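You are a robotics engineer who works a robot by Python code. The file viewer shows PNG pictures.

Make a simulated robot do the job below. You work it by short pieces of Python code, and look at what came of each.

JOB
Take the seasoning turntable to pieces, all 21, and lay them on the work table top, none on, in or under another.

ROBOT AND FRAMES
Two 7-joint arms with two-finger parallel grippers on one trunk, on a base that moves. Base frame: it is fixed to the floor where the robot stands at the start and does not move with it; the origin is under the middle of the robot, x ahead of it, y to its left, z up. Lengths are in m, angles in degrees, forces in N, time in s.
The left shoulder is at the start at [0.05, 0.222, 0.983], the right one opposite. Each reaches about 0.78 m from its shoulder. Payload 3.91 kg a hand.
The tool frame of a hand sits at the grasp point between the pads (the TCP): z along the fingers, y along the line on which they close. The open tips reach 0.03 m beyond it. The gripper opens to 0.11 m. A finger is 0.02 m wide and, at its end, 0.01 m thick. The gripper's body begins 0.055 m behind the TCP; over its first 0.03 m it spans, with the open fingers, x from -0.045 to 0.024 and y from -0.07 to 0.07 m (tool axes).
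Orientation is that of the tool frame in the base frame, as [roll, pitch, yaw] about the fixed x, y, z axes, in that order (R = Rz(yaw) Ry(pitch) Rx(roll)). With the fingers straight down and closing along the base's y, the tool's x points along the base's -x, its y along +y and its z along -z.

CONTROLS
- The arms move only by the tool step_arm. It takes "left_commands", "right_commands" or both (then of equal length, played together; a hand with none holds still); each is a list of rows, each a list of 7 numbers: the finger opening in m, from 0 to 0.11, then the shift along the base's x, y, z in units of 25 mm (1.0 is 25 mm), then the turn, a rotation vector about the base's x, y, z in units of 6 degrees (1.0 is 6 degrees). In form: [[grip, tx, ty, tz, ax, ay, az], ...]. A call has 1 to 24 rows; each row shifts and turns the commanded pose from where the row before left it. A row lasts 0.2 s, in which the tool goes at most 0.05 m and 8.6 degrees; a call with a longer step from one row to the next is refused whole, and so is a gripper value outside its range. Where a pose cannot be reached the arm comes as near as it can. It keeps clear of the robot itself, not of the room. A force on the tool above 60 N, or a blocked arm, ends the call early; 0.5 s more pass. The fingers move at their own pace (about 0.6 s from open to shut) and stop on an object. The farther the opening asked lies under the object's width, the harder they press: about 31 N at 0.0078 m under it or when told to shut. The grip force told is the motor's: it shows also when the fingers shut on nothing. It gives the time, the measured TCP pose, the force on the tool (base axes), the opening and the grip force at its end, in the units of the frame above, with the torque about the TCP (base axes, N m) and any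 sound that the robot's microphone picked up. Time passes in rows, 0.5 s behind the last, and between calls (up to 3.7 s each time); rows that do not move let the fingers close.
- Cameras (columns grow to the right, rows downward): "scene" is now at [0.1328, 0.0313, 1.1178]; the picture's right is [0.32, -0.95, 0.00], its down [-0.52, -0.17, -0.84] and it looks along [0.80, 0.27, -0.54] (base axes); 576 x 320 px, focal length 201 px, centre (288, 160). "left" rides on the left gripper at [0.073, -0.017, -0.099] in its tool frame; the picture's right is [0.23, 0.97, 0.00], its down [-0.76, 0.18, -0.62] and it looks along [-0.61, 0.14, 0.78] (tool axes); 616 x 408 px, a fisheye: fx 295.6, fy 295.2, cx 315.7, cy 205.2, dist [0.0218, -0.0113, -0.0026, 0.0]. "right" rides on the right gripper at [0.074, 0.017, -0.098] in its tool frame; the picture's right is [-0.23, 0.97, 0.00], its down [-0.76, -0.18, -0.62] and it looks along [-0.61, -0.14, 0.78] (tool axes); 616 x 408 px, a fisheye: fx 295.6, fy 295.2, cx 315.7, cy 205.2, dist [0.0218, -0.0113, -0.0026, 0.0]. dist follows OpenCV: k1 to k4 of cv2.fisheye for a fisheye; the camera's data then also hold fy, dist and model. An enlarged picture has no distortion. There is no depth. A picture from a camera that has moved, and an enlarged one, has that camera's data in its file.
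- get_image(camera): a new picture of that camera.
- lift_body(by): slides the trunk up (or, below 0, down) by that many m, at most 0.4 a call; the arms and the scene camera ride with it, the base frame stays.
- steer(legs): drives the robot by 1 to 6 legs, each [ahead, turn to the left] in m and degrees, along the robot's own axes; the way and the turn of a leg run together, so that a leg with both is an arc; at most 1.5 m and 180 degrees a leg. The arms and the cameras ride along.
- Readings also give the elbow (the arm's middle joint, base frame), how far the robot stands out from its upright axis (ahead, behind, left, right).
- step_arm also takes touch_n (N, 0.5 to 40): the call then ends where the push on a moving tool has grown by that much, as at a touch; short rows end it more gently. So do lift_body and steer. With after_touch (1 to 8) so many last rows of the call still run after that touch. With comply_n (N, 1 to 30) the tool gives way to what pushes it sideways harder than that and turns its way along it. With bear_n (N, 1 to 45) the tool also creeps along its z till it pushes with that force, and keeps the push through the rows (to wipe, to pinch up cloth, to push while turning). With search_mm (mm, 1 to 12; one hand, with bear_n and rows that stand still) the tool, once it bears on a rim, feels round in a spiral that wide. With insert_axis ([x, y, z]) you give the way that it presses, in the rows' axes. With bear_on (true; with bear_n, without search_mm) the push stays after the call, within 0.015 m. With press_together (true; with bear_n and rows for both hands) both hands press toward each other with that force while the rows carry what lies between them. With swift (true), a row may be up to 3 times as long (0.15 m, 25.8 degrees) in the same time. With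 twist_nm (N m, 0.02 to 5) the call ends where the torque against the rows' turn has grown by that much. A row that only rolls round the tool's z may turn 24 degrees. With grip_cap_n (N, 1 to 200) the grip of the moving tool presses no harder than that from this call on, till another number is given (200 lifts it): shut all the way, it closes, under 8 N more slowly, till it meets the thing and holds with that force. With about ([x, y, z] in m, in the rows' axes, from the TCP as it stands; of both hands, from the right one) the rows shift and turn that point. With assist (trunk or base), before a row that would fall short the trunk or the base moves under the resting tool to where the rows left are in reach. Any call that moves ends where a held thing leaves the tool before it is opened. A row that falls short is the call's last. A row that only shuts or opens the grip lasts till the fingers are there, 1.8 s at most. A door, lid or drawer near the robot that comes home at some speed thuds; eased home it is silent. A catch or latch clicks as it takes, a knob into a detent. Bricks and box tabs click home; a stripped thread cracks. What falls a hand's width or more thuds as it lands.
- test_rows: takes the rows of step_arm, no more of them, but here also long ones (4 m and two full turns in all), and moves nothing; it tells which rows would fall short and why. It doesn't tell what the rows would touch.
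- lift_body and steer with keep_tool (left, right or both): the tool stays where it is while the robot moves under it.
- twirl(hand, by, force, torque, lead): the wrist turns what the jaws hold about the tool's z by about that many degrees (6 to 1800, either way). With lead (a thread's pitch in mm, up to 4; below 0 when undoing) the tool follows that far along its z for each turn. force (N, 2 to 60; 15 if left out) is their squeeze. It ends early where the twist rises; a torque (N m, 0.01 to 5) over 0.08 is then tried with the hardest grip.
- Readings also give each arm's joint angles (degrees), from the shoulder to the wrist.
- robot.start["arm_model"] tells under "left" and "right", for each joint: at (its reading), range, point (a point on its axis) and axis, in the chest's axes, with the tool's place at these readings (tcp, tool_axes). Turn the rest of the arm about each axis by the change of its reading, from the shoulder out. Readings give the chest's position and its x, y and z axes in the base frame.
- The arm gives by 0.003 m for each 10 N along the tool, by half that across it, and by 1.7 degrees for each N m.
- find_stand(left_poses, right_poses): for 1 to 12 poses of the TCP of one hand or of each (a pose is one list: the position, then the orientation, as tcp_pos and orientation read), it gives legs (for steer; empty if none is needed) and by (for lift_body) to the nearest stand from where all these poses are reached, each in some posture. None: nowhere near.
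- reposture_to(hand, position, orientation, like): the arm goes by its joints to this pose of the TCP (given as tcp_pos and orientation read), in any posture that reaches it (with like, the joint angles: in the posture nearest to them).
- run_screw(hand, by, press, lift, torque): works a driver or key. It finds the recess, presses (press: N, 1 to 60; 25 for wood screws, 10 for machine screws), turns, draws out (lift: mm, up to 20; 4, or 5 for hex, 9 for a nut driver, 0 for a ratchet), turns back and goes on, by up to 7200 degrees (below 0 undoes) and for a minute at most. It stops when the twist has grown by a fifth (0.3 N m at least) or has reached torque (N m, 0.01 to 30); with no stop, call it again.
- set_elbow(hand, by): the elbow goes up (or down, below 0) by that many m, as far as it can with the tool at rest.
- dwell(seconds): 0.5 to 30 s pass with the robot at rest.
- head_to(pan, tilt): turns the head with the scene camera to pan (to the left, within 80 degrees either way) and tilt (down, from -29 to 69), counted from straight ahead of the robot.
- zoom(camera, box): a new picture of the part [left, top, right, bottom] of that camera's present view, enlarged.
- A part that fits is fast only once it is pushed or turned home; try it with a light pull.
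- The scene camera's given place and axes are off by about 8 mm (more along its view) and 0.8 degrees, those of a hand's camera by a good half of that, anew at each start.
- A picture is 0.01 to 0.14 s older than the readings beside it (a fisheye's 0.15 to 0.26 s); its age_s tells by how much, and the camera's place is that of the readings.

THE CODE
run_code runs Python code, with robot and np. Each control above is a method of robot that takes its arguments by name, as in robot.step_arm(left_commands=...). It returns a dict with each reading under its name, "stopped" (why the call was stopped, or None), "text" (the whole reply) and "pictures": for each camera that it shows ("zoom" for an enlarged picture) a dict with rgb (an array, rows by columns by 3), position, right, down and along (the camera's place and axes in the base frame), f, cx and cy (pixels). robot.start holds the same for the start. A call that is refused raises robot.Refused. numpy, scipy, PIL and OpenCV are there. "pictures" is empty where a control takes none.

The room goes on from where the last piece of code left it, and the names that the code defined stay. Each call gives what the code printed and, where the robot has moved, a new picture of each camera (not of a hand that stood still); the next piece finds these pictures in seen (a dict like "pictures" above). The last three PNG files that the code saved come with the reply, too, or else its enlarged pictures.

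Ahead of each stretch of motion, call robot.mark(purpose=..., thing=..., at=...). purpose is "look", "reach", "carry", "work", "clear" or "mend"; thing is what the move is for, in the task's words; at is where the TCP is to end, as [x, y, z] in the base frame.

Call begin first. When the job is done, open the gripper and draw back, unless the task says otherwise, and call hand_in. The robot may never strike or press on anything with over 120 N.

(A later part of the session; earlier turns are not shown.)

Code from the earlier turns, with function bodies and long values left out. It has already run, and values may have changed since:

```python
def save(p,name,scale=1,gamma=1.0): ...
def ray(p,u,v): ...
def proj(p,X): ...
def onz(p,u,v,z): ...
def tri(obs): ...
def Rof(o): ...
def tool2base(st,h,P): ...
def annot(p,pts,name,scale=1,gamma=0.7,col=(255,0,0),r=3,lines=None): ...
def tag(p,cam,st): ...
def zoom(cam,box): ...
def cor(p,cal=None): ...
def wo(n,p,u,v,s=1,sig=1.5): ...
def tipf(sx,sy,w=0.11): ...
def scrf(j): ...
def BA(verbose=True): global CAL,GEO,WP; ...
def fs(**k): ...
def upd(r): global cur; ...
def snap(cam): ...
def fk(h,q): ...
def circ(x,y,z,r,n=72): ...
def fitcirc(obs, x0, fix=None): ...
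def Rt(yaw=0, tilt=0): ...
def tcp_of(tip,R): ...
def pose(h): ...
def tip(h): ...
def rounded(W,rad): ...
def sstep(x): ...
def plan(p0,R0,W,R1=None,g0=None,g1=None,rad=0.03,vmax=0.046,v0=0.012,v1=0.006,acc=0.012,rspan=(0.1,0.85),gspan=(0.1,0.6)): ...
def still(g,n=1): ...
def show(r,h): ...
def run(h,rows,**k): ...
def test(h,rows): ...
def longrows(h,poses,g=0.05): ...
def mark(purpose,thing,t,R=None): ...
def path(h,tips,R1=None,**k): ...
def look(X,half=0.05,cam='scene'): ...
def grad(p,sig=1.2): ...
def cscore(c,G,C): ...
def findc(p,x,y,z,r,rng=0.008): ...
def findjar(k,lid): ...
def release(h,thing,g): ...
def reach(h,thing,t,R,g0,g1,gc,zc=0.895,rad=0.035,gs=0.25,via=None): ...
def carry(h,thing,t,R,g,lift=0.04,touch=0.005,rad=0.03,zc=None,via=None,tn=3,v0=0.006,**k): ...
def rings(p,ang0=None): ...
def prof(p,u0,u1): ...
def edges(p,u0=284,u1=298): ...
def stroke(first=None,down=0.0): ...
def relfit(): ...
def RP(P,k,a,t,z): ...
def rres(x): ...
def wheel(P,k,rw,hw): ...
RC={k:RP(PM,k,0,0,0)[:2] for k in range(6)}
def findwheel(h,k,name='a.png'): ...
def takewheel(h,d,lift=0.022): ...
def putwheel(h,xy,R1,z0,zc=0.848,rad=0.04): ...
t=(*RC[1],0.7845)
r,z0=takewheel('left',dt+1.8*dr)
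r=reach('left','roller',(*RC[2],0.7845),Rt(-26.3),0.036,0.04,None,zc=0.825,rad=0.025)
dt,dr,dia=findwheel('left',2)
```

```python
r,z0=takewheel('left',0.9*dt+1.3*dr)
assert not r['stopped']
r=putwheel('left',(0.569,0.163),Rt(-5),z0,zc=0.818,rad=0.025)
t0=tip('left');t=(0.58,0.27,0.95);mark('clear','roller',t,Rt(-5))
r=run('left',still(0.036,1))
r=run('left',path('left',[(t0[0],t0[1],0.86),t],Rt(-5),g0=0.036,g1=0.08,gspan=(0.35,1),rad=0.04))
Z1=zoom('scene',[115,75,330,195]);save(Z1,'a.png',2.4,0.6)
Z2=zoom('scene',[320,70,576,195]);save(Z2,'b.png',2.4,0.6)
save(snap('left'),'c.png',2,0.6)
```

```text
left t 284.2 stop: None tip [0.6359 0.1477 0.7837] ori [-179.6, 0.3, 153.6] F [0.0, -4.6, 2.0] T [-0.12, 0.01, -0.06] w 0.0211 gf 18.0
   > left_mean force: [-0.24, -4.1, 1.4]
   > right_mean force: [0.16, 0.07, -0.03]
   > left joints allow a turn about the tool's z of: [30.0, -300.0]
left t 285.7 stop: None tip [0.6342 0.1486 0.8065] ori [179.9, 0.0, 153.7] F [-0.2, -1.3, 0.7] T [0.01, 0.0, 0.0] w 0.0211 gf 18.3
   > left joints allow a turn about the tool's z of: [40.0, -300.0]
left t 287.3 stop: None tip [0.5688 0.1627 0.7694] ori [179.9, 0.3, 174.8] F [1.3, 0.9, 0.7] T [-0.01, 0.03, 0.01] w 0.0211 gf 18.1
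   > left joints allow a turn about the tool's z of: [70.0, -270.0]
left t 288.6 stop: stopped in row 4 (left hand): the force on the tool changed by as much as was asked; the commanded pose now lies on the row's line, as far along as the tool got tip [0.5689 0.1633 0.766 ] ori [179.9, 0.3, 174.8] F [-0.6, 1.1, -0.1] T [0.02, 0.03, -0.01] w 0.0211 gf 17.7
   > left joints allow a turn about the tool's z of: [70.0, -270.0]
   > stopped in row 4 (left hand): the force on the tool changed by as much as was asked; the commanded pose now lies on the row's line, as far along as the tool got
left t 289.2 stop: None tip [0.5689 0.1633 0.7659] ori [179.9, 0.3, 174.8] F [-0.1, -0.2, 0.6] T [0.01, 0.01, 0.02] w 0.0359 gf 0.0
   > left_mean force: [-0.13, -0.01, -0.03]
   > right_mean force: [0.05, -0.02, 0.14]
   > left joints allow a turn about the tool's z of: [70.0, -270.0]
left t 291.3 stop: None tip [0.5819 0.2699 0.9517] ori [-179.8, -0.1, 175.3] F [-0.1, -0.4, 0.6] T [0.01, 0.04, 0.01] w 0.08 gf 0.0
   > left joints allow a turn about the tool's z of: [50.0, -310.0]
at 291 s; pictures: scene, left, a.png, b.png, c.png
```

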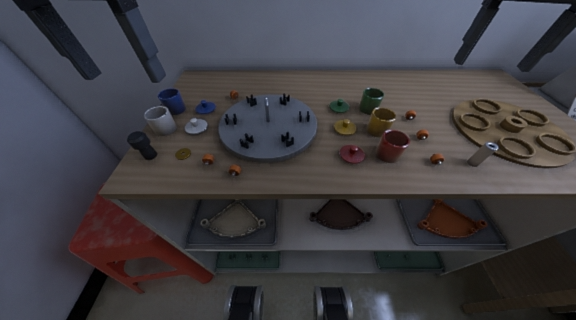

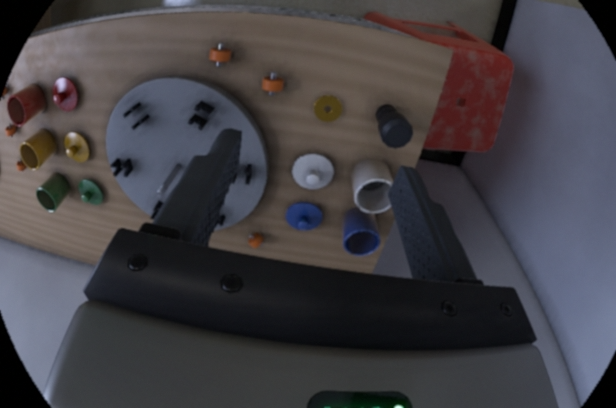

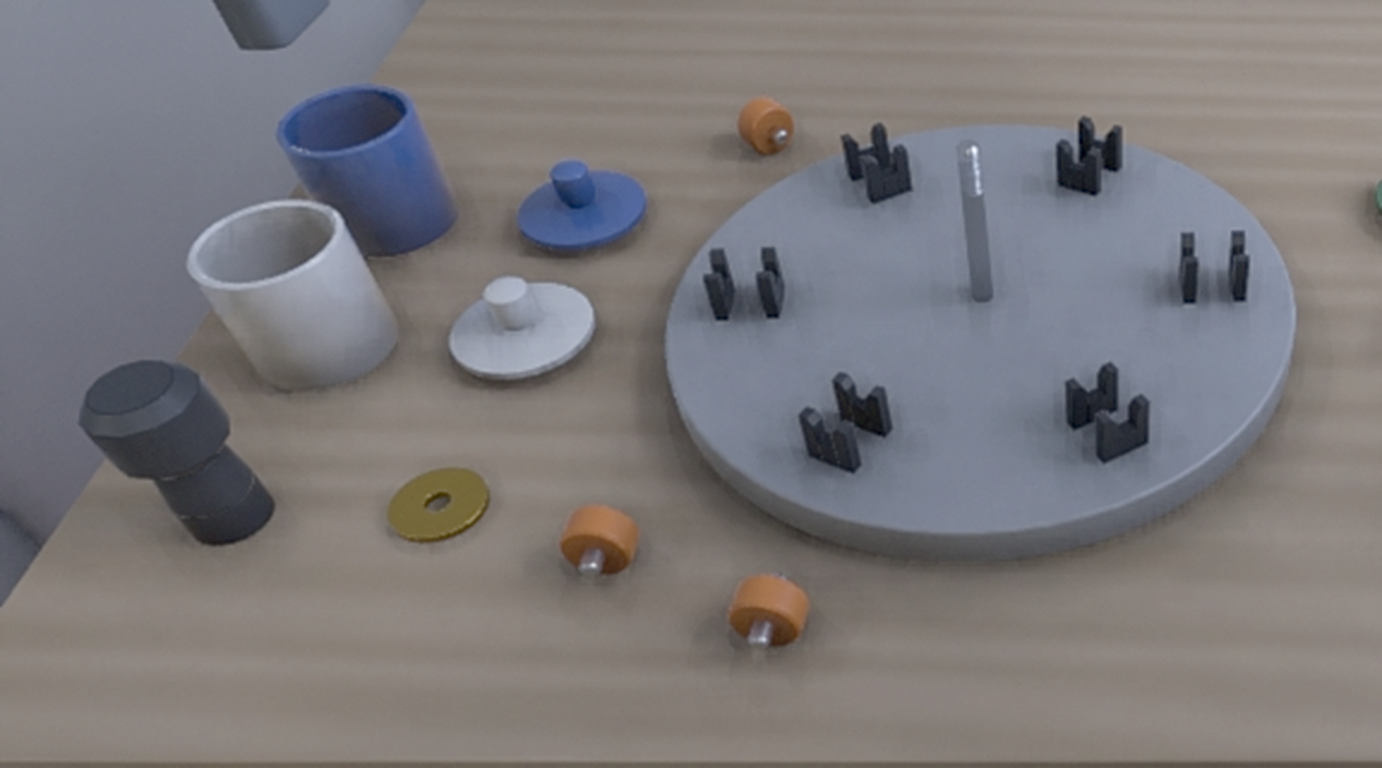

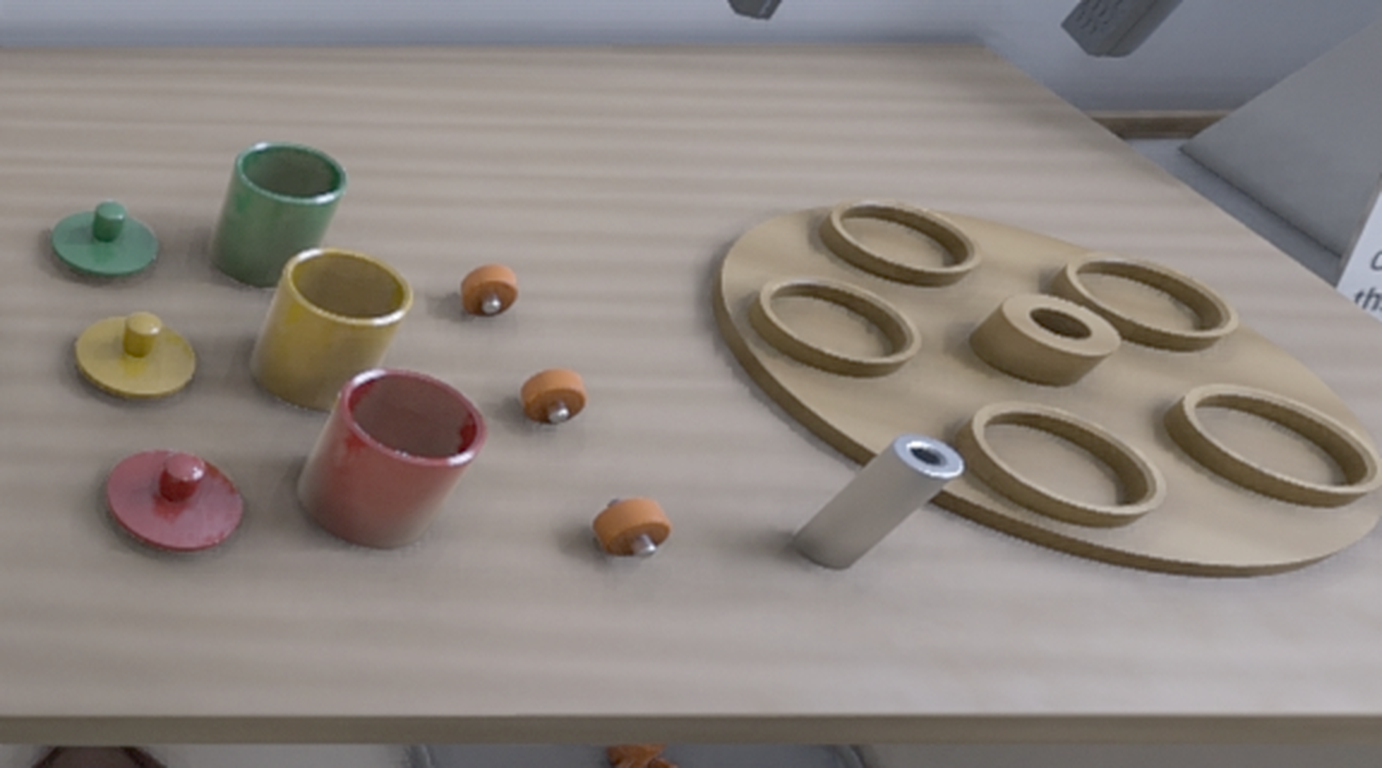

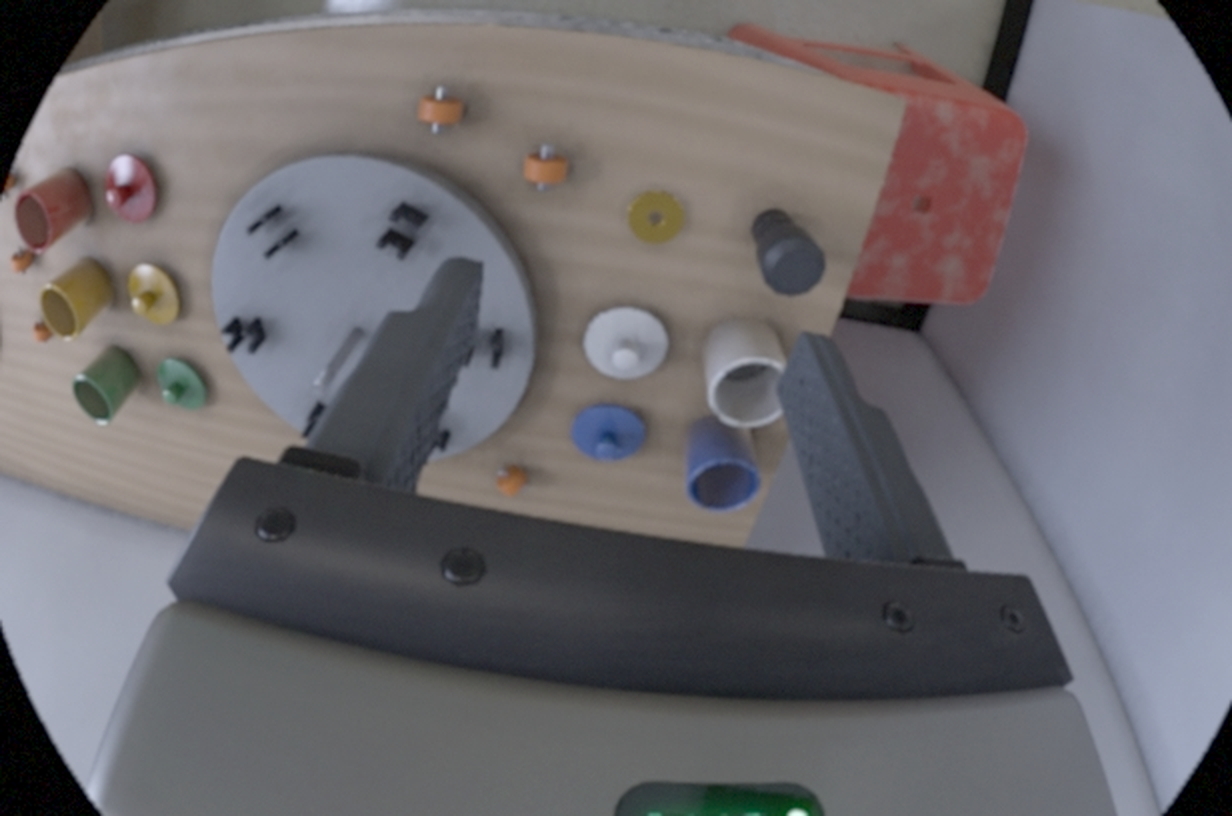

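Request:
hand_in()

```text
Handed in.
```

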